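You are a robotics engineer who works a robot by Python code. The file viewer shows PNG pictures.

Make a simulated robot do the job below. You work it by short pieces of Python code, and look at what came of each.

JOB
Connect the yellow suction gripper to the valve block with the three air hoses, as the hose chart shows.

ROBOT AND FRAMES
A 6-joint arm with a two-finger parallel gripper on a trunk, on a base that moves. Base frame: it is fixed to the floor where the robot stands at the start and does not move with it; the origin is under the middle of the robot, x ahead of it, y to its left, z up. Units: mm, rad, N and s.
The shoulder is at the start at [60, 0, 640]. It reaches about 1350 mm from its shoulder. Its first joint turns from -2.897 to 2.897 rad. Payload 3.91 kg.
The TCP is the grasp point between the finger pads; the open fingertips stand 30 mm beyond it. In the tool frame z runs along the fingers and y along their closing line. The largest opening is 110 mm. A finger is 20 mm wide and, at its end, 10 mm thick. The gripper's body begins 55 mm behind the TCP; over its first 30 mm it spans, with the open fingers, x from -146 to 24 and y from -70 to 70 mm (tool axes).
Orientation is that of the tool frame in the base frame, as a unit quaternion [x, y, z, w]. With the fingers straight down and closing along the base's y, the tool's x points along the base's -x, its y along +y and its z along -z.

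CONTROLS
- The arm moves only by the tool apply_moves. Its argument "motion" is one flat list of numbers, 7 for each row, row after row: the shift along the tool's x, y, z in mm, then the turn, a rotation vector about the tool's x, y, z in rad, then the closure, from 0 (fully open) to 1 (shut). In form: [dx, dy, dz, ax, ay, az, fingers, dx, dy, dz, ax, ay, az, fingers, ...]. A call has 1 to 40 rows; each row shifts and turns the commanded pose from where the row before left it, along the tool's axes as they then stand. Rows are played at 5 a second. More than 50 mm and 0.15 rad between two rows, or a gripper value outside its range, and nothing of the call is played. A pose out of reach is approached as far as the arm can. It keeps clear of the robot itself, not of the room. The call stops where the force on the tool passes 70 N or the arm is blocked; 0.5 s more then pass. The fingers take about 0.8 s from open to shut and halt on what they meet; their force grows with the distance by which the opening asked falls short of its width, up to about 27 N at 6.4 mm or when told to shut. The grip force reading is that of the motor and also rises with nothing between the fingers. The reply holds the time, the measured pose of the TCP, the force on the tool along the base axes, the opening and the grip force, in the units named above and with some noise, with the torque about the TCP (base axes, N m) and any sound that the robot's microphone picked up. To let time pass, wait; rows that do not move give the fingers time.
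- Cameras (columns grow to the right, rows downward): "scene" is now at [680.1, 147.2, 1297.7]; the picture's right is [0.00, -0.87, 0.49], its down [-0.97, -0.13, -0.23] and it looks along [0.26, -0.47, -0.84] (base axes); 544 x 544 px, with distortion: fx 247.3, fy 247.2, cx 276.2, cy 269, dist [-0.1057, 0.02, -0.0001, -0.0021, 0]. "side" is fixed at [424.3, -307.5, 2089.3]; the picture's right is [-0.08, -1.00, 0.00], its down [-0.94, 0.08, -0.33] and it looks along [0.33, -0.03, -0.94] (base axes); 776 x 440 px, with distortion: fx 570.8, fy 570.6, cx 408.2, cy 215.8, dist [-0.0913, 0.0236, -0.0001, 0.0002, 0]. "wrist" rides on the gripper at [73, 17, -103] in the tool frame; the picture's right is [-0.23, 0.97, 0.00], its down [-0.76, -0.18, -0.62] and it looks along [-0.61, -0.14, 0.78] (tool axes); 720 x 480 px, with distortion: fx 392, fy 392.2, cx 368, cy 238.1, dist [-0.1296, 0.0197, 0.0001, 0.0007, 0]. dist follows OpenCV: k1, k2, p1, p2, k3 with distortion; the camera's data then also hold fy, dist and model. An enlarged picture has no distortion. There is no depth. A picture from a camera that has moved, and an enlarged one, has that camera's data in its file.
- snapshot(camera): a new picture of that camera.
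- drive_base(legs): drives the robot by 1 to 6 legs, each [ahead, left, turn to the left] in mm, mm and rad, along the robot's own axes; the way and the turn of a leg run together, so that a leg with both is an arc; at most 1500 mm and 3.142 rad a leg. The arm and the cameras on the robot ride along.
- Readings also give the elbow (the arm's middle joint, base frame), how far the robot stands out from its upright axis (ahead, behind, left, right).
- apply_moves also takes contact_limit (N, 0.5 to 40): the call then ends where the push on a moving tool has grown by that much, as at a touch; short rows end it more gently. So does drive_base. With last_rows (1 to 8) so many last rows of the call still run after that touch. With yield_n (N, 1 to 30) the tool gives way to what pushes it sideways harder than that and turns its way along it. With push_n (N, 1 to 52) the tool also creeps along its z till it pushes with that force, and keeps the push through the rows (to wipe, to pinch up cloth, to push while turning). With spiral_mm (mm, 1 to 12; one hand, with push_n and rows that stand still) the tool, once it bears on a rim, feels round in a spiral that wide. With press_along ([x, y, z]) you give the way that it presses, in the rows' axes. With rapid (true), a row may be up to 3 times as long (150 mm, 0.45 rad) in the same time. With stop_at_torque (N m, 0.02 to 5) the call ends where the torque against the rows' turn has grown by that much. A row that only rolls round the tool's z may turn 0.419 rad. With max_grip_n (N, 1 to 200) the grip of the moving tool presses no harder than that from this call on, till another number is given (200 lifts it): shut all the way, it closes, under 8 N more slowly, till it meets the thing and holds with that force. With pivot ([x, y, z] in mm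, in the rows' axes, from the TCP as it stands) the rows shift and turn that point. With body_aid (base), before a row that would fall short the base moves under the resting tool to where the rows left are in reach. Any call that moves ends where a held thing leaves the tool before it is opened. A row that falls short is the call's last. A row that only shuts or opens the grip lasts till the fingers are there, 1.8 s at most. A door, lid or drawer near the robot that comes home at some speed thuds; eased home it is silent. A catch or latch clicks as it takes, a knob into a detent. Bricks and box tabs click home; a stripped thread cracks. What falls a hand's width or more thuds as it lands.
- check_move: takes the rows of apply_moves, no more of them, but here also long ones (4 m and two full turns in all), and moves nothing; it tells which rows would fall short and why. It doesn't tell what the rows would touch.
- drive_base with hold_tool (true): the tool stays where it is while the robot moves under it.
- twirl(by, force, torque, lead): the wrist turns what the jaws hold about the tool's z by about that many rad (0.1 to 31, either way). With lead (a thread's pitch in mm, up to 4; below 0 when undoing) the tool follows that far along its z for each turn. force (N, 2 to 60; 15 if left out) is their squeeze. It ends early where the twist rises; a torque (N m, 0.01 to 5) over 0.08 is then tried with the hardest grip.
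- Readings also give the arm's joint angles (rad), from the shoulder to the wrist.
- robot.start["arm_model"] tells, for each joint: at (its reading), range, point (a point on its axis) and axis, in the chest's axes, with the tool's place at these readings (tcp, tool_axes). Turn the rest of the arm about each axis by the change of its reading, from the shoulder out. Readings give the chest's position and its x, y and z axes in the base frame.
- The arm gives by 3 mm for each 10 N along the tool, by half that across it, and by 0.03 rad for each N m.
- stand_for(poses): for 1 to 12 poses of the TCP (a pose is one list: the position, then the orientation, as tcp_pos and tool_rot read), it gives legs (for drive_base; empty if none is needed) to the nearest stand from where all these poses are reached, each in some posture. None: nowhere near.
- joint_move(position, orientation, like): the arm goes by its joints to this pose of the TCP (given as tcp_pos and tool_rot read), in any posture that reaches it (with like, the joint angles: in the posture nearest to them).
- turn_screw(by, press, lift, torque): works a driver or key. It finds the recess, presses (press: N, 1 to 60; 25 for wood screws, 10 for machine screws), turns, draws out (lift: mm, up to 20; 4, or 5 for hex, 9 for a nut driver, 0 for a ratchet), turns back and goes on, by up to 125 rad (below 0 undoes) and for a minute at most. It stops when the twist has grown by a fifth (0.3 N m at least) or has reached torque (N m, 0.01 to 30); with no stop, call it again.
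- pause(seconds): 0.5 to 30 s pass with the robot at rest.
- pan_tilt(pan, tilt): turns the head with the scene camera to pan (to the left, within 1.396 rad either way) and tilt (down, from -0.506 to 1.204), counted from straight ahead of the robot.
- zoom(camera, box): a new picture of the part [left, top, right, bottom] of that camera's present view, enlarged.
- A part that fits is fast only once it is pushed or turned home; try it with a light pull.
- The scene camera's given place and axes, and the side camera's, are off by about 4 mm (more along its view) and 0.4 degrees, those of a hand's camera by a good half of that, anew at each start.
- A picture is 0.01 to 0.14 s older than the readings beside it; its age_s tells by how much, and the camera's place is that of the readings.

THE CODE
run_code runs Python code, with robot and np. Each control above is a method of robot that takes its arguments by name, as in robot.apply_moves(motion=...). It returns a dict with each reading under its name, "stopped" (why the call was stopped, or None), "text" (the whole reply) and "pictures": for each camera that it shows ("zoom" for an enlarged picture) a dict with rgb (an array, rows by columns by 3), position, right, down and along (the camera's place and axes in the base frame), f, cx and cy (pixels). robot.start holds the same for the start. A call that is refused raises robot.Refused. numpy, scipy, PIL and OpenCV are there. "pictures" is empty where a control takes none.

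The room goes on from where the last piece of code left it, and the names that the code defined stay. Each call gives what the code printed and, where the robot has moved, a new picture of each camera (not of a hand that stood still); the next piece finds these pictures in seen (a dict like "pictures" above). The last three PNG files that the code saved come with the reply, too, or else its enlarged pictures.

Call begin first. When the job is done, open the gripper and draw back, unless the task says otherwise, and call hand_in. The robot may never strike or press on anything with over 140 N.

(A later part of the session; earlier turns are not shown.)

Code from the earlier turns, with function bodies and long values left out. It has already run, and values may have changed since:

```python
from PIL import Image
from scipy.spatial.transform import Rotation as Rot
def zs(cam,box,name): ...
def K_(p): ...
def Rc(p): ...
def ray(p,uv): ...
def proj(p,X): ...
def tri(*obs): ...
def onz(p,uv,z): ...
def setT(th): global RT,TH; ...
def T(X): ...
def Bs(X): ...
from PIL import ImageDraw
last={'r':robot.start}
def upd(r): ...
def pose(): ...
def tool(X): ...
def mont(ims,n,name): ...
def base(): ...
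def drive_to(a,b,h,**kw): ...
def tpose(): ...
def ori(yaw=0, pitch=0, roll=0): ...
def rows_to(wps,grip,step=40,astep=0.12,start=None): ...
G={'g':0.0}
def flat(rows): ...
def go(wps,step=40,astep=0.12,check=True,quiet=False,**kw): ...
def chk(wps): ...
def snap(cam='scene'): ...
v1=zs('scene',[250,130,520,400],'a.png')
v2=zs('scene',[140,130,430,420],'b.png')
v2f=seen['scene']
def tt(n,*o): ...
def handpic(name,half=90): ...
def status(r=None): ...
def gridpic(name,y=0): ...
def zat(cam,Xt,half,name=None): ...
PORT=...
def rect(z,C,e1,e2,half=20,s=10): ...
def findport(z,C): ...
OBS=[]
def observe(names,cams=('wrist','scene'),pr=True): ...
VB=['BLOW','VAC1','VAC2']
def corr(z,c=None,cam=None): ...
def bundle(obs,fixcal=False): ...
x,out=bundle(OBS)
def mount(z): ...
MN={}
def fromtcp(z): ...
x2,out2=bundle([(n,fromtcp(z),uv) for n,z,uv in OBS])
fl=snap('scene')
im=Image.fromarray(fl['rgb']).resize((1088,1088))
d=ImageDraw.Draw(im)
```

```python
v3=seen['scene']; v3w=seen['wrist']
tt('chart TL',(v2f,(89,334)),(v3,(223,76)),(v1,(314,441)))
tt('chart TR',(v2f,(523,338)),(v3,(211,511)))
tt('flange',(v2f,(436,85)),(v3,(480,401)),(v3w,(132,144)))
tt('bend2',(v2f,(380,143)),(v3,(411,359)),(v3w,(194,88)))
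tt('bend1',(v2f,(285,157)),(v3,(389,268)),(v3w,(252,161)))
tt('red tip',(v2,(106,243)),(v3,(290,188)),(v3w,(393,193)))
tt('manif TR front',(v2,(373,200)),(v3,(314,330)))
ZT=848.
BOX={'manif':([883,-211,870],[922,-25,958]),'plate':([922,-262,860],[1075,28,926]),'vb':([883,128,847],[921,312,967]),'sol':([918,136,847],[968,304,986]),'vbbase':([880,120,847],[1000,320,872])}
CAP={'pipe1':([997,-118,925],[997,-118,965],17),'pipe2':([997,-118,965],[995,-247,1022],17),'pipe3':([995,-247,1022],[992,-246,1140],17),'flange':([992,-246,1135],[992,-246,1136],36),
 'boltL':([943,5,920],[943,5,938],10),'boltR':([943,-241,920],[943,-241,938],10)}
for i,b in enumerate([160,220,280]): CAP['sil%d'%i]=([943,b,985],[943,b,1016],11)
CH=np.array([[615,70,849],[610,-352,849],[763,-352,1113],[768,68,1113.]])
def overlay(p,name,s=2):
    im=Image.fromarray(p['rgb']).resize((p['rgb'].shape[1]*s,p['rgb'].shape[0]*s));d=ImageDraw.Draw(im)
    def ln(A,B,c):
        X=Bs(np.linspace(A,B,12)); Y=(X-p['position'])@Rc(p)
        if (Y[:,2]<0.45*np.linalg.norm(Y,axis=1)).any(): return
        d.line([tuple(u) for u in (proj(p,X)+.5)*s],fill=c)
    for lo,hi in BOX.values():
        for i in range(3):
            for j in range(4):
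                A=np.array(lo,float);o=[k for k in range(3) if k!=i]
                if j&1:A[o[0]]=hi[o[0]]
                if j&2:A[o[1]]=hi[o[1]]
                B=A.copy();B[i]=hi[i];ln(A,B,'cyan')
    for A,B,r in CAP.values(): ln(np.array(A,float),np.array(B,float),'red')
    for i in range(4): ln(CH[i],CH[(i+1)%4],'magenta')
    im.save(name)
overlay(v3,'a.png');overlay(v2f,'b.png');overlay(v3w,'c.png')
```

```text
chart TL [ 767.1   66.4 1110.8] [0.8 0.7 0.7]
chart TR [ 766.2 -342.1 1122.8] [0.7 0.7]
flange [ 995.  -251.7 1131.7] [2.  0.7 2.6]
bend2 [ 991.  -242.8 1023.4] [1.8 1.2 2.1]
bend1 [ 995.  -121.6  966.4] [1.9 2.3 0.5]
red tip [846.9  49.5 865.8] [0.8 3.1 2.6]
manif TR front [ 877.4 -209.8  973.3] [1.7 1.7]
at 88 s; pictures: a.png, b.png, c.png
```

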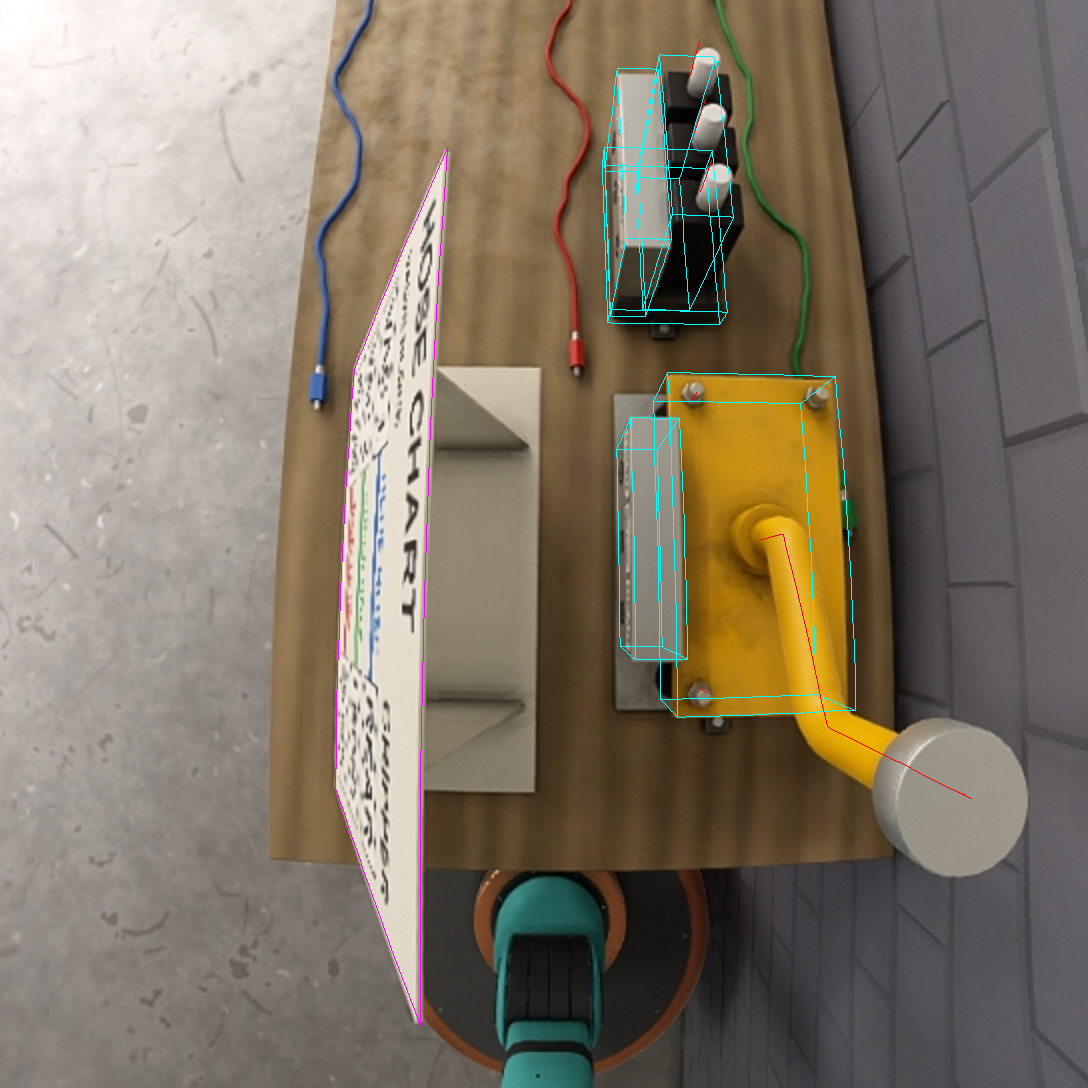

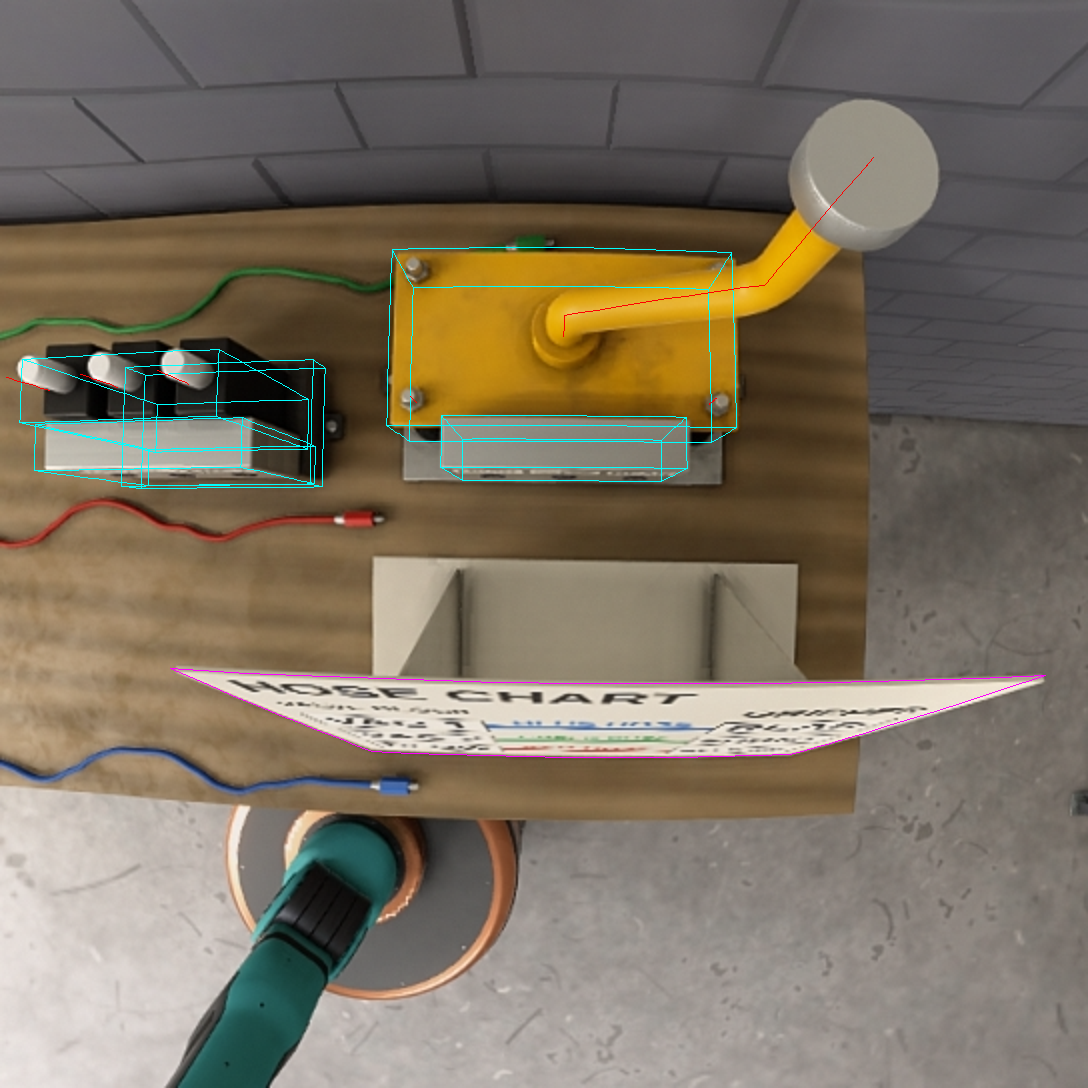

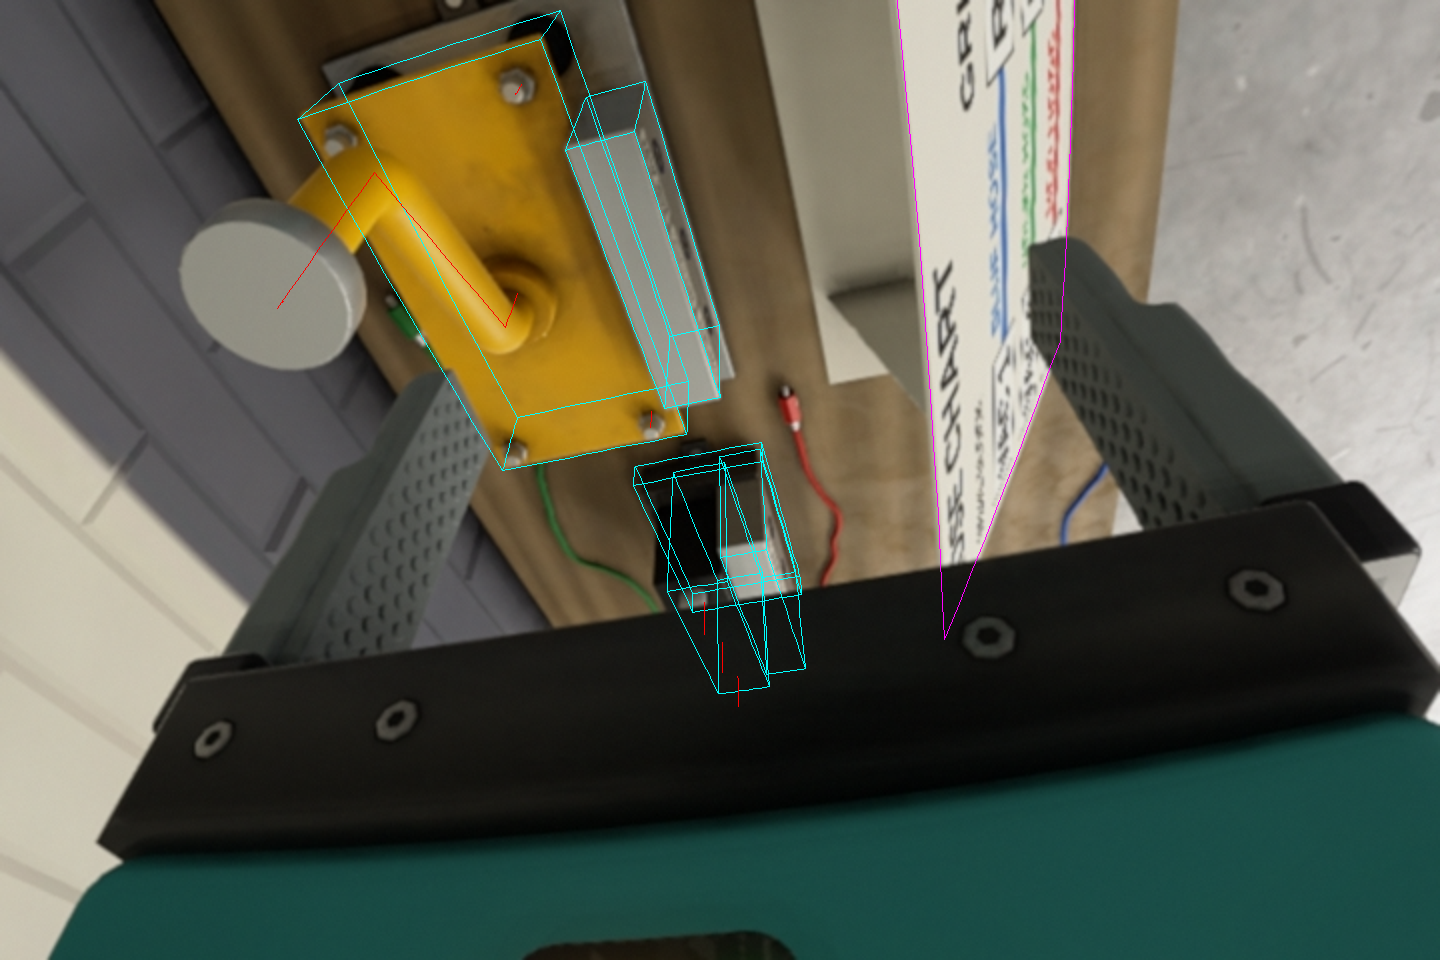

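```python
for i,b in enumerate([160,220,280]): CAP['sil%d'%i]=([948,b,985],[948,b,1016],13)
BOX['sol']=([918,136,847],[975,304,986])
def boxpts(lo,hi,st=12):
    ax=[np.linspace(l,h,max(2,int(np.ceil((h-l)/st))+1)) for l,h in zip(lo,hi)]
    P=np.stack(np.meshgrid(*ax,indexing='ij'),-1).reshape(-1,3)
    m=((np.abs(P-lo)<1e-6)|(np.abs(P-hi)<1e-6)).any(1); return P[m]
def cylpts(A,B,r,st=12):
    A=np.array(A,float);B=np.array(B,float);d=B-A;L=np.linalg.norm(d);d/=L
    e1=np.cross(d,[0.3,0.5,0.8]);e1/=np.linalg.norm(e1);e2=np.cross(d,e1)
    t=np.linspace(0,2*np.pi,max(8,int(2*np.pi*r/st)),endpoint=False);s=np.linspace(0,L,max(2,int(L/st)+1))
    return (A+s[:,None,None]*d+r*(np.cos(t)[None,:,None]*e1+np.sin(t)[None,:,None]*e2)).reshape(-1,3)
def headpts(pan,tilt):
    # tilt joint at x=-100,z=-130 ; camera 91 ahead, 10 further out
    Rm=Rot.from_euler('x',-pan).as_matrix()@Rot.from_euler('y',tilt).as_matrix()
    return boxpts([-32,-39,25],[12,39,90])@Rm.T+[-100,0,-130]
print(headpts(0,0.4).mean(0),(Rot.from_euler('x',-1.39).as_matrix()@Rot.from_euler('y',.848).as_matrix())@[-10,0,91]+[-100,0,-130])
Rw=np.array([[-0.23,0.97,0],[-0.76,-0.18,-0.62],[-0.61,-0.14,0.78]]).T
def handparts(w,head):
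    h=w/2
    return {'fing':np.vstack([boxpts([-10,h,0],[10,h+10,30],6),boxpts([-10,-h-10,0],[10,-h,30],6),boxpts([-11,h,-35],[11,h+14,0]),boxpts([-11,-h-14,-35],[11,-h,0]),boxpts([-14,-h-16,-55],[14,h+16,-35])]),
     'body':np.vstack([boxpts([-25,-70,-105],[25,70,-55]),boxpts([-47,-30,-108],[-25,30,-68]),cylpts([0,0,-105],[0,0,-165],38)]),
     'wcam':np.vstack([boxpts([-14,-14,-28],[14,14,0],7)@Rw.T+[73,17,-103],cylpts([30,7,-125],[75,17,-122],8)]),
     'head':np.vstack([headpts(*head),boxpts([-114,-20,-146],[-35,20,-114])])}
def armparts(p,R,bs):
    W=p-205*R[:,2]; Sh=np.array([bs[0]+60*np.cos(bs[2]),bs[1]+60*np.sin(bs[2]),640])
    d=W-Sh; hd=np.hypot(d[0],d[1]); D=np.linalg.norm(d); u=np.array([d[0]/hd,d[1]/hd,0]); n=np.array([-u[1],u[0],0])
    el=np.arctan2(d[2],hd)+np.arccos(np.clip((595**2+D**2-549**2)/(2*595*D),-1,1))
    E=Sh+595*(np.cos(el)*u+np.array([0,0,np.sin(el)]))
    f=(W-E)/np.linalg.norm(W-E); up=np.cross(f,n); E2=E+46*up
    f2=(W-E2)/np.linalg.norm(W-E2); ax=np.cross(f2,R[:,2]); ax=ax/np.linalg.norm(ax) if np.linalg.norm(ax)>0.05 else n
    return {'wrist':np.vstack([cylpts(W-48*ax,W+48*ax,47),cylpts(W-48*ax,W+48*ax,20)]),'fore':cylpts(E2,W,45,15),'upper':np.vstack([cylpts(Sh,E,62,25),cylpts(E-62*n,E+62*n,68,20)])}
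def sd_box(P,lo,hi):
    q=np.maximum(np.array(lo)-P,P-np.array(hi)); return np.linalg.norm(np.maximum(q,0),axis=1)+np.minimum(q.max(1),0)
def sd_all(P):
    o={k:sd_box(P,*v) for k,v in BOX.items()}
    for k,(A,B,r) in CAP.items():
        A=np.array(A,float);d=np.array(B)-A;t=np.clip((P-A)@d/(d@d),0,1);o[k]=np.linalg.norm(P-A-t[:,None]*d,axis=1)-r
    e1=CH[1]-CH[0];L1=np.linalg.norm(e1);e1=e1/L1;e2=CH[3]-CH[0];e2=e2-e1*(e2@e1);L2=np.linalg.norm(e2);e2/=L2;M=np.array([e1,e2,np.cross(e1,e2)])
    o['chart']=sd_box((P-CH[0])@M.T,[0,0,-3],[L1,L2,3])
    nr=np.array([150,0,97.]);nr/=np.linalg.norm(nr)
    for b in(-20,-269): o['rib%d'%b]=np.maximum(sd_box(P,[620,b-2,848],[800,b+2,1030]),np.maximum((P-[800,0,850])@nr,-(P-CH[0])@M[2]*np.sign(M[2][0])))
    o['wall']=1170-P[:,0]
    o['table']=sd_box(P,[545,-428,800],[1165,812,ZT])
    return o
def clear(wps,w=None,head=None,bs=None,start=None,thr=25,pr=True):
    w=last['r']['gripper_width'] if w is None else w; head=last['r']['head pan, tilt'] if head is None else head; bs=base() if bs is None else bs
    hp=handparts(w,head); p,R=tpose() if start is None else start; best={}
    rows=rows_to(wps,0,15,0.08,start=(p,R)); p=np.array(p,float)
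    for i,r in enumerate([[0]*7]+rows):
        p=p+R@r[:3];R=R@Rot.from_rotvec(r[3:6]).as_matrix()
        parts={k:v@R.T+p for k,v in hp.items()}; parts.update(armparts(p,R,bs))
        for k,P in parts.items():
            for o,d in sd_all(P).items():
                m=d.min()
                if m<best.get((k,o),(thr,))[0]: best[(k,o)]=(m,p.round(0))
    if pr: print('clearance:',[(k,o,round(float(m),1),list(map(int,q))) for (k,o),(m,q) in sorted(best.items(),key=lambda t:t[1][0])])
    return best
for n in ['FRONT','RELEASE','REAR']:
    b=PORT[n][1]
    for pit in(0,-0.07):
        print(n,pit,end=' ');clear([([868,b,938],ori(pitch=pit))],w=16,head=(0,0.4),start=([853,b,938],ori(pitch=pit)))
```

```text
[-86.819   0.    -73.145] [ -38.369   66.591 -117.828]
FRONT 0 clearance: [('fing', 'manif', 4.0, [868, -58, 938]), ('wcam', 'chart', 11.3, [853, -58, 938]), ('head', 'manif', 23.8, [853, -58, 938]), ('head', 'pipe1', 23.9, [868, -58, 938]), ('head', 'pipe2', 23.9, [868, -58, 938])]
FRONT -0.07 clearance: [('fing', 'manif', 3.2, [868, -58, 938]), ('wcam', 'chart', 15.1, [853, -58, 938]), ('head', 'pipe1', 19.2, [868, -58, 938]), ('head', 'pipe2', 19.2, [868, -58, 938]), ('head', 'manif', 19.6, [853, -58, 938])]
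RELEASE 0 clearance: [('fing', 'manif', 4.0, [868, -118, 938]), ('head', 'pipe2', 10.2, [868, -118, 938]), ('wcam', 'chart', 11.9, [853, -118, 938]), ('head', 'pipe1', 18.5, [868, -118, 938]), ('head', 'manif', 23.8, [853, -118, 938])]
RELEASE -0.07 clearance: [('fing', 'manif', 3.2, [868, -118, 938]), ('head', 'pipe2', 3.6, [868, -118, 938]), ('head', 'pipe1', 13.0, [868, -118, 938]), ('wcam', 'chart', 15.7, [853, -118, 938]), ('head', 'manif', 19.6, [853, -118, 938])]
REAR 0 clearance: [('head', 'pipe2', -0.5, [868, -178, 938]), ('fing', 'manif', 4.0, [868, -178, 938]), ('wcam', 'chart', 12.5, [853, -178, 938]), ('head', 'pipe3', 13.7, [868, -178, 938]), ('head', 'manif', 23.8, [853, -178, 938]), ('head', 'pipe1', 23.9, [868, -178, 938])]
REAR -0.07 clearance: [('head', 'pipe2', -8.9, [868, -178, 938]), ('fing', 'manif', 3.2, [868, -178, 938]), ('head', 'pipe3', 13.0, [868, -178, 938]), ('wcam', 'chart', 16.3, [853, -178, 938]), ('head', 'pipe1', 19.2, [868, -178, 938]), ('head', 'manif', 19.6, [853, -178, 938])]
at 88 s; pictures: none, as the robot has not moved
```

```python
def headpts(pan,tilt):
    Rm=Rot.from_euler('x',-pan).as_matrix()@Rot.from_euler('y',tilt).as_matrix()
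    return np.vstack([boxpts([-45,-39,15],[-3,39,78]),cylpts([-24,0,78],[-24,0,87],22)])@Rm.T+[-85,0,-131]
def handparts(w,head):
    h=w/2
    return {'fing':np.vstack([boxpts([-10,h,0],[10,h+10,30],6),boxpts([-10,-h-10,0],[10,-h,30],6),boxpts([-11,h,-35],[11,h+14,0]),boxpts([-11,-h-14,-35],[11,-h,0]),boxpts([-14,-h-16,-55],[14,h+16,-35])]),
     'body':np.vstack([boxpts([-25,-70,-105],[25,70,-55]),boxpts([-47,-30,-108],[-25,30,-68]),cylpts([0,0,-105],[0,0,-165],38)]),
     'wcam':np.vstack([boxpts([-13,-13,-26],[13,13,0],7)@Rw.T+[73,17,-103],cylpts([30,7,-125],[75,17,-122],8)]),
     'head':np.vstack([headpts(*head),boxpts([-100,-20,-146],[-35,20,-116])])}
for hd in[(0,0.4),(0.8,0.45),(1.39,0.6)]:
  for n in ['RELEASE','REAR']:
    b=PORT[n][1]
    for pit in(0,-0.1):
        print(hd,n,pit,end=' ');clear([([868,b,938],ori(pitch=pit))],w=16,head=hd,start=([853,b,938],ori(pitch=pit)))
```

```text
(0, 0.4) RELEASE 0 clearance: [('fing', 'manif', 4.0, [868, -118, 938]), ('head', 'pipe2', 11.5, [868, -118, 938]), ('wcam', 'chart', 14.3, [853, -118, 938]), ('head', 'pipe1', 18.0, [868, -118, 938]), ('head', 'manif', 21.8, [853, -118, 938])]
(0, 0.4) RELEASE -0.1 clearance: [('head', 'pipe2', 2.3, [868, -118, 938]), ('fing', 'manif', 2.7, [868, -118, 938]), ('head', 'pipe1', 11.5, [868, -118, 938]), ('head', 'manif', 16.3, [853, -118, 938]), ('wcam', 'chart', 19.9, [853, -118, 938])]
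(0, 0.4) REAR 0 clearance: [('head', 'pipe2', 0.4, [868, -178, 938]), ('fing', 'manif', 4.0, [868, -178, 938]), ('head', 'pipe3', 13.5, [868, -178, 938]), ('wcam', 'chart', 14.9, [853, -178, 938]), ('head', 'manif', 21.8, [853, -178, 938]), ('head', 'pipe1', 24.7, [868, -178, 938])]
(0, 0.4) REAR -0.1 clearance: [('head', 'pipe2', -10.0, [868, -178, 938]), ('fing', 'manif', 2.7, [868, -178, 938]), ('head', 'pipe3', 13.1, [868, -178, 938]), ('head', 'manif', 16.3, [853, -178, 938]), ('head', 'pipe1', 18.0, [868, -178, 938]), ('wcam', 'chart', 20.5, [853, -178, 938])]
(0.8, 0.45) RELEASE 0 clearance: [('fing', 'manif', 4.0, [868, -118, 938]), ('wcam', 'chart', 14.3, [853, -118, 938])]
(0.8, 0.45) RELEASE -0.1 clearance: [('fing', 'manif', 2.7, [868, -118, 938]), ('head', 'pipe2', 15.8, [868, -118, 938]), ('head', 'pipe1', 15.9, [868, -118, 938]), ('wcam', 'chart', 19.9, [853, -118, 938]), ('head', 'manif', 20.9, [853, -118, 938])]
(0.8, 0.45) REAR 0 clearance: [('fing', 'manif', 4.0, [868, -178, 938]), ('head', 'pipe2', 6.8, [868, -178, 938]), ('wcam', 'chart', 14.9, [853, -178, 938])]
(0.8, 0.45) REAR -0.1 clearance: [('head', 'pipe2', -5.9, [868, -178, 938]), ('fing', 'manif', 2.7, [868, -178, 938]), ('wcam', 'chart', 20.5, [853, -178, 938]), ('head', 'manif', 20.9, [853, -178, 938]), ('head', 'pipe1', 21.2, [868, -178, 938])]
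(1.39, 0.6) RELEASE 0 clearance: [('fing', 'manif', 4.0, [868, -118, 938]), ('wcam', 'chart', 14.3, [853, -118, 938])]
(1.39, 0.6) RELEASE -0.1 clearance: [('fing', 'manif', 2.7, [868, -118, 938]), ('wcam', 'chart', 19.9, [853, -118, 938])]
(1.39, 0.6) REAR 0 clearance: [('fing', 'manif', 4.0, [868, -178, 938]), ('wcam', 'chart', 14.9, [853, -178, 938])]
(1.39, 0.6) REAR -0.1 clearance: [('fing', 'manif', 2.7, [868, -178, 938]), ('head', 'pipe2', 14.7, [868, -178, 938]), ('wcam', 'chart', 20.5, [853, -178, 938])]
at 88 s; pictures: none, as the robot has not moved
```

```python
def setgrip(w,**kw):
    G['g']=float(np.clip(1-w/110.,0,1)); r=upd(robot.apply_moves(motion=[0,0,0,0,0,0,G['g']],**kw)); return r
def head(pan,tilt):
    p0,t0=last['r']['head pan, tilt']
    if abs(pan-p0)>0.05 and t0>0.42: upd(robot.pan_tilt(pan=p0,tilt=0.35))
    if abs(pan-p0)>0.05 and tilt>0.42: upd(robot.pan_tilt(pan=pan,tilt=0.35))
    upd(robot.pan_tilt(pan=pan,tilt=tilt))
setgrip(45); head(0,0.3)
wp=[([830,-100,1270],ori(yaw=0)),([865,100,1200],ori(yaw=-1.38)),([865,100,1000],ori(yaw=-1.38)),([848,95,985],ori(yaw=-1.38))]
clear(wp); chk(wp)
```

```text
clearance: [('upper', 'chart', 11.5, [857, 56, 1216]), ('fing', 'vb', 12.4, [865, 100, 1000]), ('body', 'chart', 20.8, [848, 95, 985])]
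would fall short: row 6, 7, 8 (row 6: the arm would meet the robot's body; short by 6.0 mm and 0.035 rad; another posture of the arm reaches the last pose; with body_aid the robot looks for a place from which the rows are in reach)
at 90 s; pictures: scene, wrist, side
```

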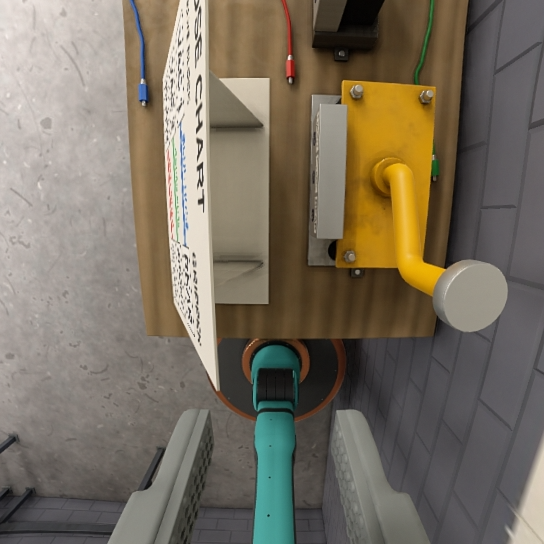

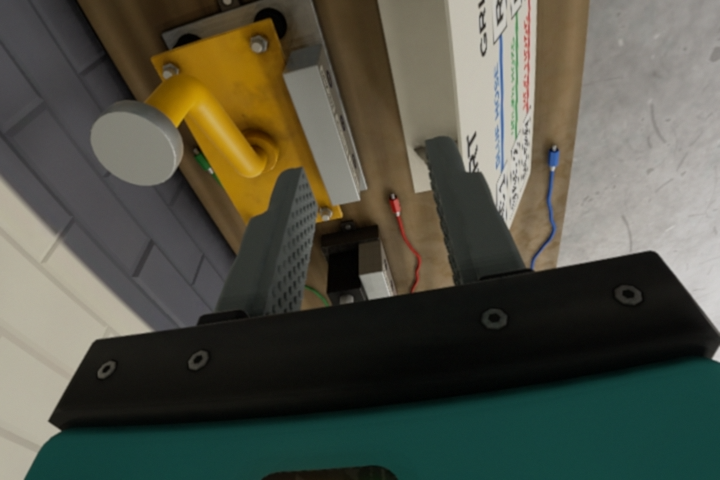

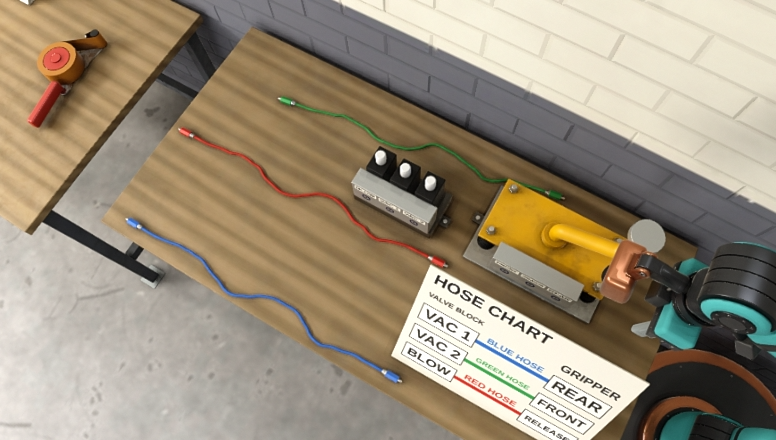

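```python
for yw in(-0.9,-1.1,-1.25,-1.38,-1.45):
    wp=[([850,-100,1230],ori(yaw=0)),([875,60,1100],ori(yaw=-0.6)),([860,80,1010],ori(yaw=-0.8)),([848,80,930],ori(yaw=yw)),([847,75,875],ori(yaw=yw))]
    print(yw);clear(wp,head=(-1.39,0.3),w=35); chk(wp)
```

```text
-0.9
clearance: [('body', 'vb', -4.8, [848, 78, 903]), ('fing', 'table', -3.0, [847, 75, 875]), ('head', 'manif', 1.1, [847, 75, 875]), ('body', 'sol', 20.2, [848, 80, 930]), ('body', 'chart', 21.8, [858, 80, 997]), ('fing', 'vbbase', 22.8, [847, 75, 875]), ('fing', 'vb', 22.9, [854, 80, 970])]
every row is in reach
-1.1
clearance: [('body', 'vb', -3.5, [848, 78, 903]), ('fing', 'table', -3.0, [847, 75, 875]), ('head', 'manif', 4.7, [847, 75, 875]), ('body', 'sol', 18.1, [848, 80, 930]), ('body', 'chart', 20.9, [858, 80, 997]), ('fing', 'vb', 23.1, [854, 80, 970]), ('fing', 'vbbase', 23.3, [847, 75, 875])]
every row is in reach
-1.25
clearance: [('fing', 'table', -3.0, [847, 75, 875]), ('body', 'vb', 4.7, [848, 78, 903]), ('body', 'sol', 15.3, [848, 80, 930]), ('head', 'manif', 16.8, [847, 75, 875]), ('body', 'chart', 20.3, [858, 80, 997]), ('fing', 'vb', 23.8, [854, 80, 970])]
every row is in reach
-1.38
clearance: [('fing', 'table', -3.0, [847, 75, 875]), ('body', 'vb', 12.2, [848, 79, 916]), ('body', 'sol', 17.9, [850, 80, 940]), ('body', 'chart', 19.5, [859, 80, 1000]), ('head', 'chart', 20.0, [848, 80, 930]), ('wcam', 'vb', 20.0, [847, 75, 875]), ('fing', 'vb', 24.6, [854, 80, 970])]
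every row is in reach
-1.45
clearance: [('fing', 'table', -3.0, [847, 75, 875]), ('head', 'chart', 12.8, [848, 80, 930]), ('wcam', 'vb', 14.2, [847, 75, 875]), ('body', 'vb', 16.6, [848, 79, 916]), ('body', 'chart', 19.3, [859, 80, 1001]), ('body', 'sol', 20.3, [849, 80, 939]), ('fing', 'vb', 25.0, [859, 80, 1001])]
every row is in reach
at 90 s; pictures: scene, wrist, side
```

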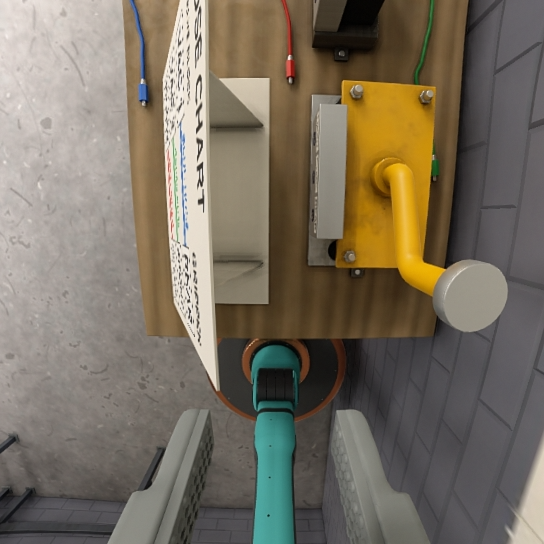

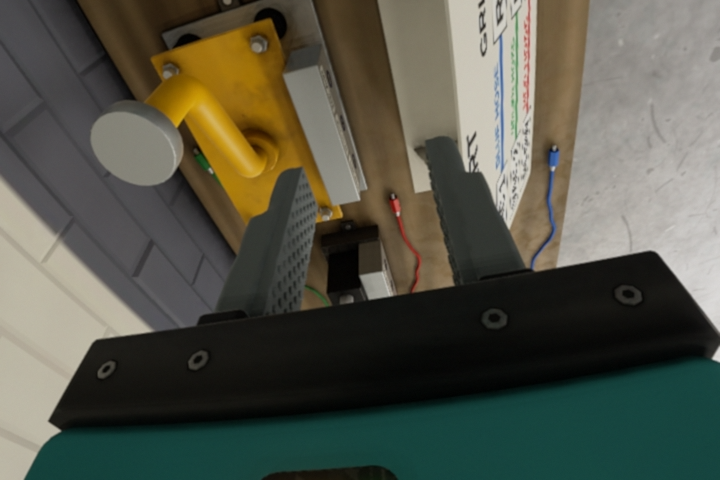

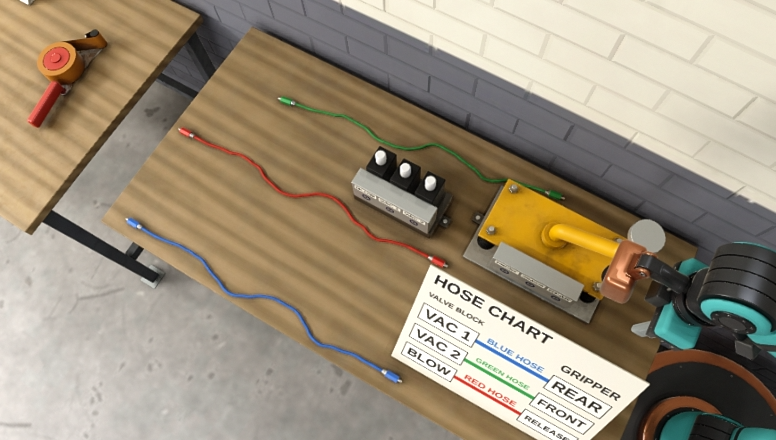

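```python
head(0,0.4); setgrip(38)
wp=[([850,-100,1230],ori(yaw=0)),([880,50,1100],ori(yaw=-0.6)),([868,70,1020],ori(yaw=-0.9)),([856,72,975],ori(yaw=-1.42))]
b=clear(wp)
if min([v[0] for v in b.values()]+[99])>10:
    go(wp,step=30)
    RP=np.array([847,70,856.])
    za=zat('wrist',RP,50,'a.png'); zb=zat('scene',RP,55,'b.png')
```

```text
clearance: [('body', 'chart', 19.3, [863, 71, 1001])]
t 98.3 p [855.9  73.2 975.3] z [-0.004  0.006 -1.   ] x [-0.151  0.988  0.007] F [-0.1  0.4 -0.4] w 38.1 0.1 J [0.05 0.35 0.   1.3  0.   1.48 2.94] |
at 98 s; pictures: scene, wrist, side, a.png, b.png
```

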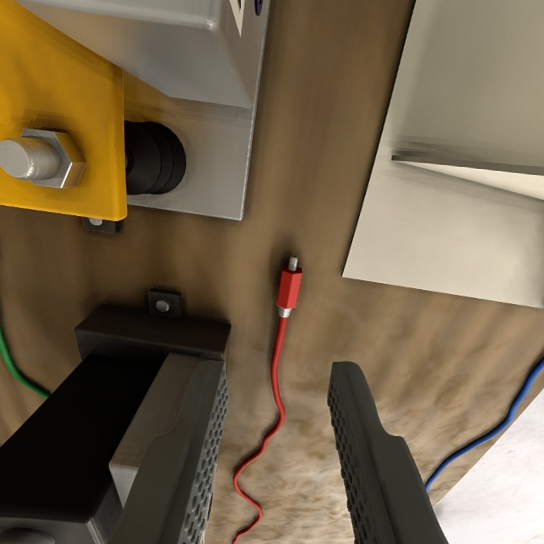

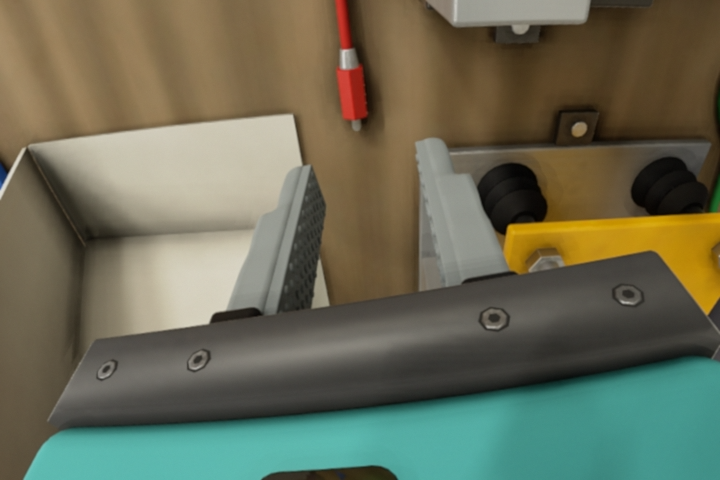

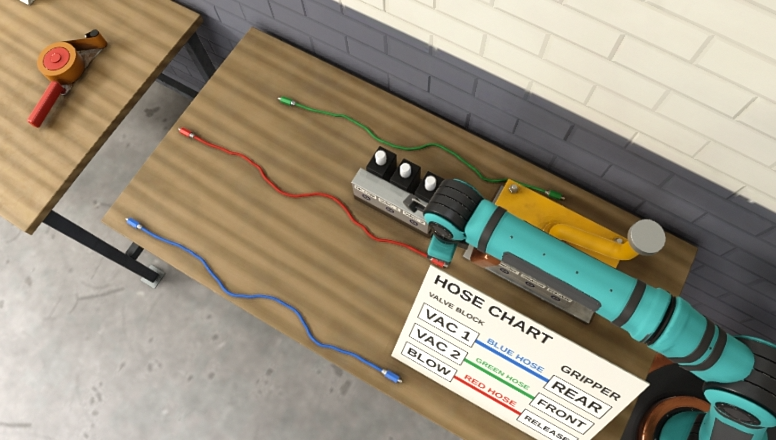

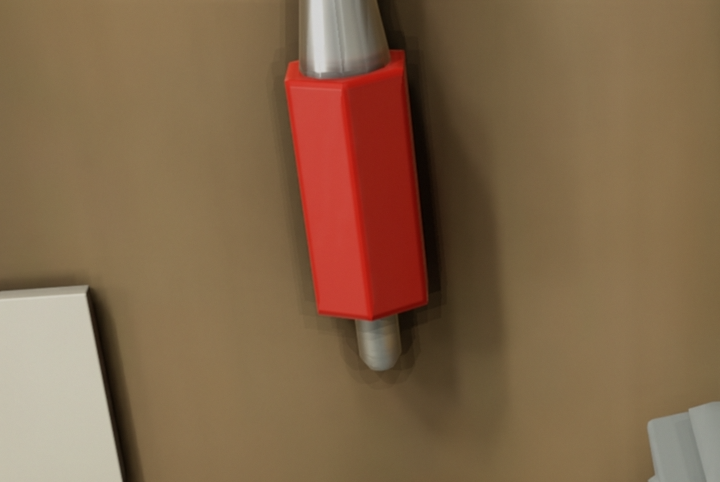

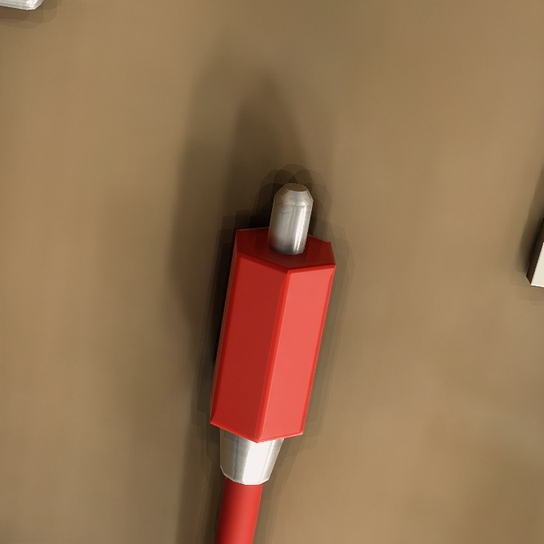

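```python
CALA={'wrist':x[:6].copy(),'scene':x[6:12].copy()}; CALB={'wrist':x2[:6].copy(),'scene':x2[6:12].copy()}
for lab,f in [('raw',lambda z:z),('A',lambda z:corr(z,CALA[z['cam']])),('B',lambda z:corr(fromtcp(z),CALB[z['cam']]))]:
    a_,b_=f(za),f(zb); print(lab)
    rf=tt('ridge front',(a_,(371,319)),(b_,(289,269)))
    rr=tt('ridge rear',(a_,(344,84)),(b_,(257,442)))
    s1=tt('sh front +a',(a_,(427,304)),(b_,(239,254)))
    s2=tt('sh front -a',(a_,(319,315)),(b_,(335,264)))
    tp=tt('tip',(a_,(380,362)),(b_,(294,187)))
    print('len',np.linalg.norm(rf-rr),'width',np.linalg.norm(s1-s2),'dir',np.arctan2(*(rf-rr)[1::-1]))
```

```text
raw
ridge front [846.8  64.8 865.4] [0.8 0.8]
ridge rear [846.4  92.4 864.9] [0.8 0.8]
sh front +a [853.6  65.  862.3] [0.9 0.9]
sh front -a [840.2  64.6 862.2] [0.7 0.7]
tip [847.1  56.  857.6] [0.6 0.6]
len 27.54195463388197 width 13.39728253994695 dir -1.5563944026838659
A
ridge front [845.4  62.2 863.3] [0.6 0.6]
ridge rear [845.   90.5 863.3] [0.8 0.8]
sh front +a [852.4  62.4 860.2] [0.7 0.7]
sh front -a [838.6  61.9 859.8] [0.5 0.5]
tip [845.6  53.1 855.1] [0.4 0.4]
len 28.387608394374762 width 13.875866642661851 dir -1.5573117150973503
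B
ridge front [846.5  63.1 862.2] [0.2 0.2]
ridge rear [846.3  91.  861.6] [0.3 0.3]
sh front +a [853.4  63.2 859. ] [0.3 0.3]
sh front -a [839.8  62.8 858.8] [0.2 0.2]
tip [846.7  54.  854.2] [0. 0.]
len 27.843859469771086 width 13.64144344350604 dir -1.5608775009068911
at 98 s; pictures: none, as the robot has not moved
```

```python
CAL=CALB
def cz(z): return corr(fromtcp(z),CALB[z['cam']])
wp=[([846.5,78.5,935],ori(yaw=-1.45)),([846.5,78.5,878],ori(yaw=-1.45))]
for hd in[(-0.5,0.3),(-0.8,0.3),(-1.0,0.4),(-1.39,0.5)]:
    print(hd,end='');clear(wp,head=hd,w=32)
```

```text
(-0.5, 0.3)clearance: [('fing', 'table', 0.0, [846, 78, 878]), ('head', 'manif', 5.9, [846, 78, 878]), ('wcam', 'vb', 15.6, [846, 78, 878]), ('body', 'vb', 16.2, [846, 78, 906]), ('body', 'sol', 24.8, [846, 78, 921])]
(-0.8, 0.3)clearance: [('fing', 'table', 0.0, [846, 78, 878]), ('head', 'manif', 14.6, [846, 78, 878]), ('wcam', 'vb', 15.6, [846, 78, 878]), ('body', 'vb', 16.2, [846, 78, 906]), ('body', 'sol', 24.8, [846, 78, 921])]
(-1.0, 0.4)clearance: [('fing', 'table', 0.0, [846, 78, 878]), ('wcam', 'vb', 15.6, [846, 78, 878]), ('head', 'chart', 16.0, [856, 73, 975]), ('body', 'vb', 16.2, [846, 78, 906]), ('head', 'manif', 23.6, [846, 78, 878]), ('body', 'sol', 24.8, [846, 78, 921])]
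(-1.39, 0.5)clearance: [('fing', 'table', 0.0, [846, 78, 878]), ('head', 'chart', 2.4, [850, 77, 948]), ('wcam', 'vb', 15.6, [846, 78, 878]), ('body', 'vb', 16.2, [846, 78, 906]), ('body', 'sol', 24.8, [846, 78, 921])]
at 98 s; pictures: none, as the robot has not moved
```

```python
setgrip(32)
go([([847,78.5,945],ori(yaw=-1.45))],step=15)
head(-0.9,0.35)
go([([846.5,78.5,895],ori(yaw=-1.45))],step=10,contact_limit=6)
za=zat('wrist',[846.5,78,860],80,'a.png')
print(T(onz(cz(za),proj(cz(za),Bs([846.5,63.1,862.2])),862.2)),proj(cz(za),Bs([[846.5,63.1,862.2],[846.3,91,861.6]])))
p,R=pose();print(proj(cz(za),[p+R@v for v in [[10,16,30],[10,-16,30],[-10,16,30],[-10,-16,30]]]))
```

```text
t 100.1 p [847.5  78.5 945.4] z [-0.004  0.002 -1.   ] x [-0.121  0.993  0.002] F [0.1 0.3 0.4] w 31.9 0.1 J [0.04 0.36 0.   1.34 0.   1.44 2.98] | 
t 104.2 p [848.8  77.8 894.9] z [-0.002 -0.008 -1.   ] x [-0.111  0.994 -0.008] F [ 0.4 -0.3  0. ] w 31.9 0.2 J [0.04 0.37 0.   1.41 0.   1.36 2.99] | 
[846.5  63.1 862.2] [[385.921 349.349]
 [357.091 167.162]]
[[495.53  175.431]
 [250.155 228.847]
 [521.251 308.378]
 [294.192 353.673]]
at 104 s; pictures: scene, wrist, side, a.png
```

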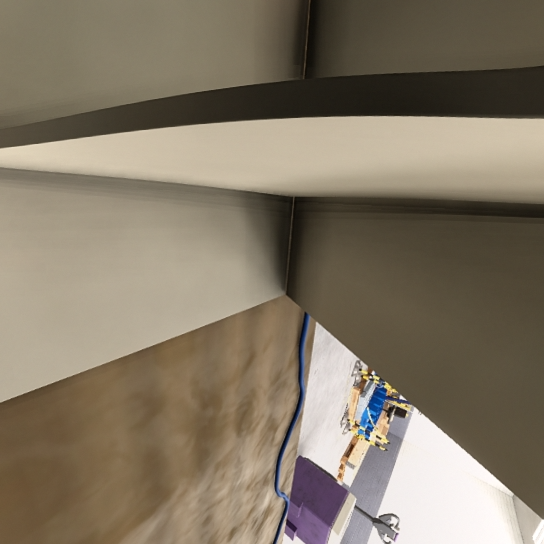

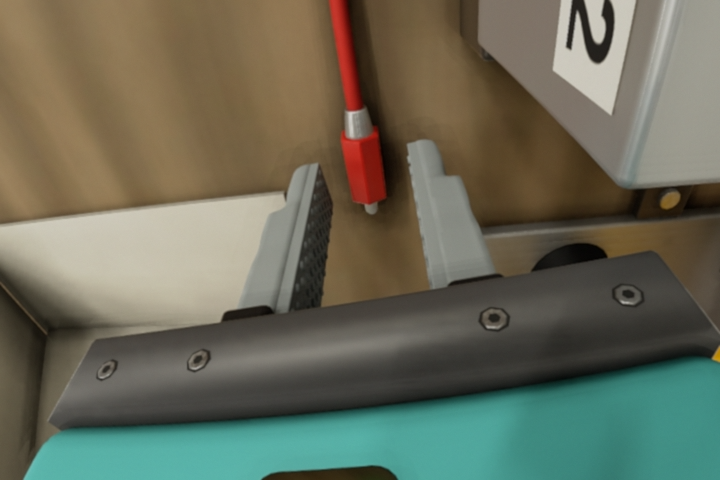

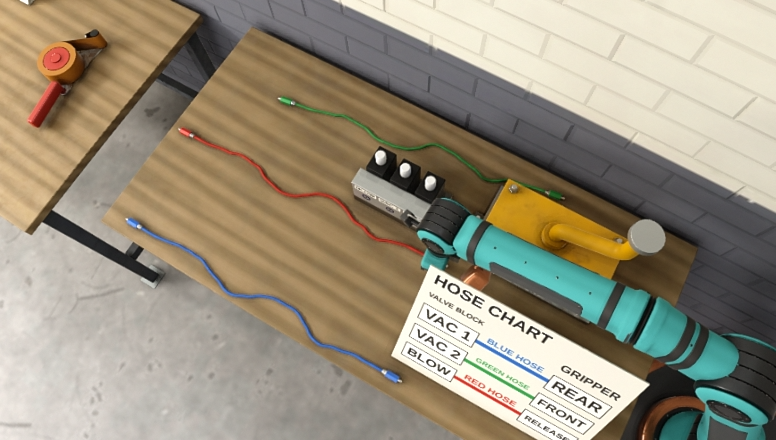

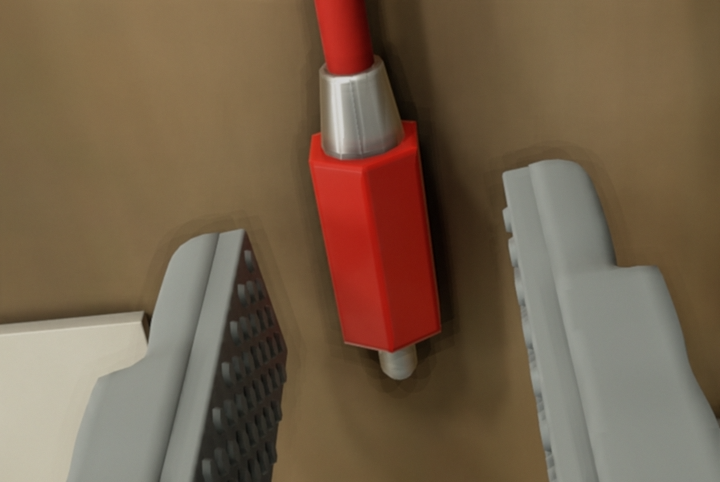

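```python
def onplane(p,uv,axis,val):
    o,v=ray(p,uv);o=T(o);v=T(v);return o+v*(val-o[axis])/v[axis]
print(onplane(v1,(240,312),1,-20.5),onplane(v1,(385,440),1,-20.5))
s=seen['scene'];print(T(s['position']))
for uv in[(0,148),(100,130),(300,116),(543,120)]: print(onplane(s,uv,1,-19))
```

```text
[796.98  -20.5   848.205] [ 738.816  -20.5   1034.309]
[783.592  -6.249 966.5  ]
[778.624 -19.    859.197]
[765.958 -19.    907.533]
[751.667 -19.    944.78 ]
[741.355 -19.    973.063]
at 104 s; pictures: none, as the robot has not moved
```

```python
_sd=sd_all
def sd_all(P):
    o=_sd(P); nr=np.array([186,0,58.]);nr/=np.linalg.norm(nr)
    nc=np.array([264,0,-153.]);nc/=np.linalg.norm(nc)
    for b in(-20,-269): o['rib%d'%b]=np.maximum(sd_box(P,[620,b-2,848],[800,b+2,1060]),np.maximum((P-[799,0,850])@nr,-(P-CH[0])@nc))
    return o
wp=[([846.5,78.5,876],ori(yaw=-1.45))]
for hd in[(-0.7,0.35),(-0.9,0.35),(-1.1,0.3),(-1.3,0.2)]:
    print(hd,end='');clear(wp,head=hd,w=32)
```

```text
(-0.7, 0.35)clearance: [('fing', 'table', -2.0, [846, 78, 876]), ('head', 'rib-20', 9.8, [846, 78, 876]), ('head', 'manif', 10.7, [846, 78, 876]), ('wcam', 'vb', 14.9, [846, 78, 876]), ('body', 'vb', 16.2, [846, 78, 876]), ('body', 'sol', 24.8, [846, 78, 876])]
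(-0.9, 0.35)clearance: [('fing', 'table', -2.0, [846, 78, 876]), ('head', 'rib-20', 8.6, [846, 78, 876]), ('wcam', 'vb', 14.9, [846, 78, 876]), ('body', 'vb', 16.2, [846, 78, 876]), ('head', 'manif', 18.2, [846, 78, 876]), ('body', 'sol', 24.8, [846, 78, 876])]
(-1.1, 0.3)clearance: [('fing', 'table', -2.0, [846, 78, 876]), ('head', 'rib-20', 8.3, [846, 78, 876]), ('wcam', 'vb', 14.9, [846, 78, 876]), ('body', 'vb', 16.2, [846, 78, 876]), ('body', 'sol', 24.8, [846, 78, 876])]
(-1.3, 0.2)clearance: [('fing', 'table', -2.0, [846, 78, 876]), ('head', 'rib-20', 11.7, [846, 78, 876]), ('wcam', 'vb', 14.9, [846, 78, 876]), ('body', 'vb', 16.2, [846, 78, 876]), ('body', 'sol', 24.8, [846, 78, 876])]
at 104 s; pictures: none, as the robot has not moved
```

```python
def nudge(d,n=None,**kw):
    # shift in the table frame, orientation kept
    p,R=tpose(); d=np.array(d,float); n=n or int(max(1,np.ceil(np.linalg.norm(d)/10)))
    r=upd(robot.apply_moves(motion=flat([[*(R.T@d/n),0,0,0,G['g']]]*n),**kw)); status(r); return r
nudge([-1.5,0.5,-10],n=4,contact_limit=4)
r=nudge([0,0,-10],n=12,contact_limit=3)
```

```text
t 105.3 p [846.7  79.1 885.4] z [-0.002 -0.008 -1.   ] x [-0.111  0.994 -0.008] F [-0.1  0.2 -0.8] w 31.9 0.1 J [0.04 0.38 0.   1.42 0.   1.34 3.  ] | 
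t 107.6 p [846.5  79.1 880.3] z [-0.002 -0.008 -1.   ] x [-0.111  0.994 -0.008] F [ 0.3 -0.5  1.9] w 32.0 0.0 J [0.04 0.38 0.   1.43 0.   1.33 3.  ] | stopped in row 9: the force on the tool changed by as much as was asked; the commanded pose now lies on the row's line, as far along as the tool got
at 108 s; pictures: scene, wrist, side
```

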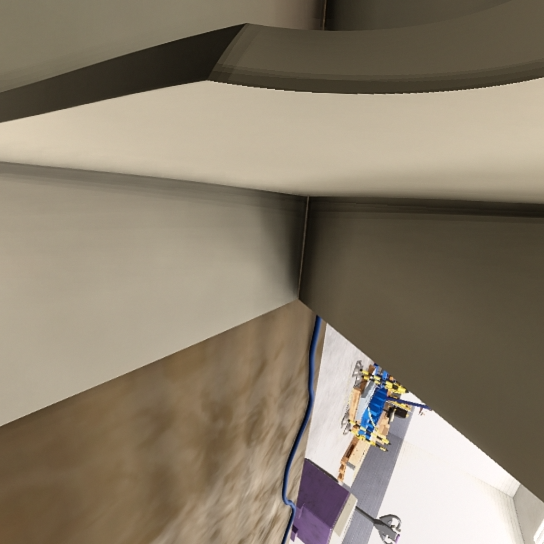

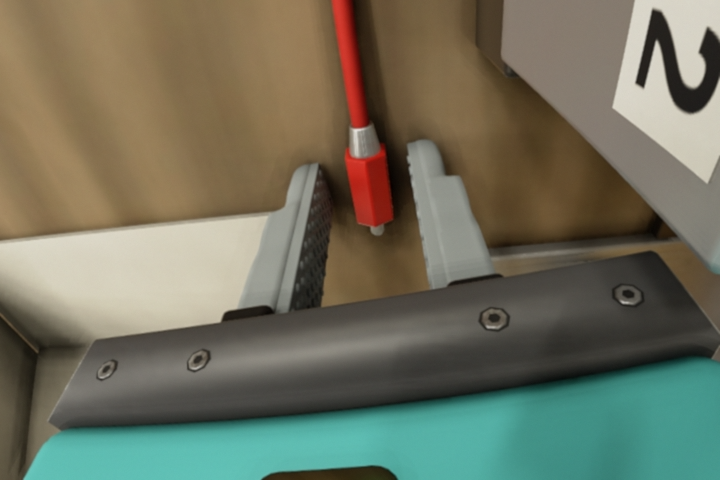

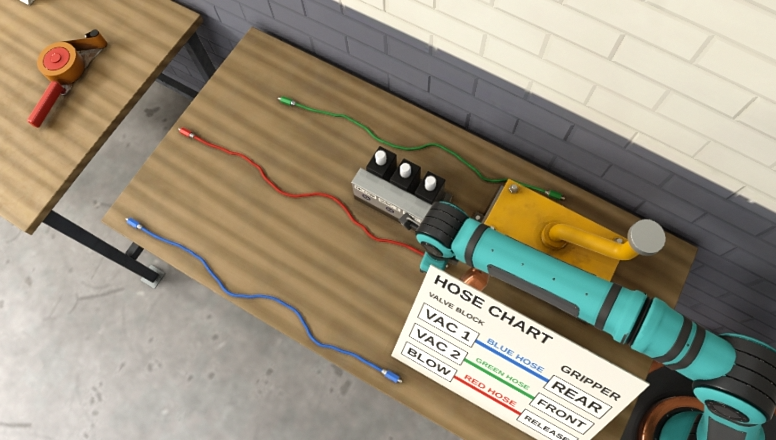

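```python
print(last['r']['text'])
r=upd(robot.pause(seconds=1)); print(T(r['wrist_force']),T(r['wrist_torque']))
nudge([0,0,1.5])
r=upd(robot.pause(seconds=1)); print(T(r['wrist_force']),T(r['wrist_torque']))
```

```text
time: 107.6
tcp_pos: [747.0, -406.0, 880.3]
tool_rot: [0.855, 0.519, -0.004, 0.001]
wrist_force: [0.0, -0.6, 1.9]
wrist_torque: [-0.02, -0.02, 0.0]
gripper_width: 32.0
finger_force: 0.0
joint angles: [0.038, 0.379, 0.0, 1.431, 0.0, 1.333, 2.995]
elbow: [426.1, -848.4, 1173.2]
joints allow a turn about the tool's z of: [0.0, -5.934]
robot x, y, heading: [240.3, -1113.3, 0.984]
stands out: [970.0, 305.0, 305.0, 305.0]
chest position: [275.6, -1059.9, 638.3]
chest axes: [[0.5523, 0.8336, -0.0047], [-0.8336, 0.5523, 0.0001], [0.0027, 0.0039, 1.0]]
head pan, tilt: [-0.901, 0.353]
stopped in row 9: the force on the tool changed by as much as was asked; the commanded pose now lies on the row's line, as far along as the tool got
[-0.5    0.387  1.   ] [-0.019  0.011  0.01 ]
t 109.2 p [847.2  78.3 881.4] z [-0.001 -0.006 -1.   ] x [-0.111  0.994 -0.006] F [1.1 0.4 0.3] w 31.8 0.1 J [0.04 0.38 0.   1.43 0.   1.34 3.  ] | 
[-0.278  0.055 -0.5  ] [-0.022 -0.003  0.04 ]
at 110 s; pictures: scene, wrist, side
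```

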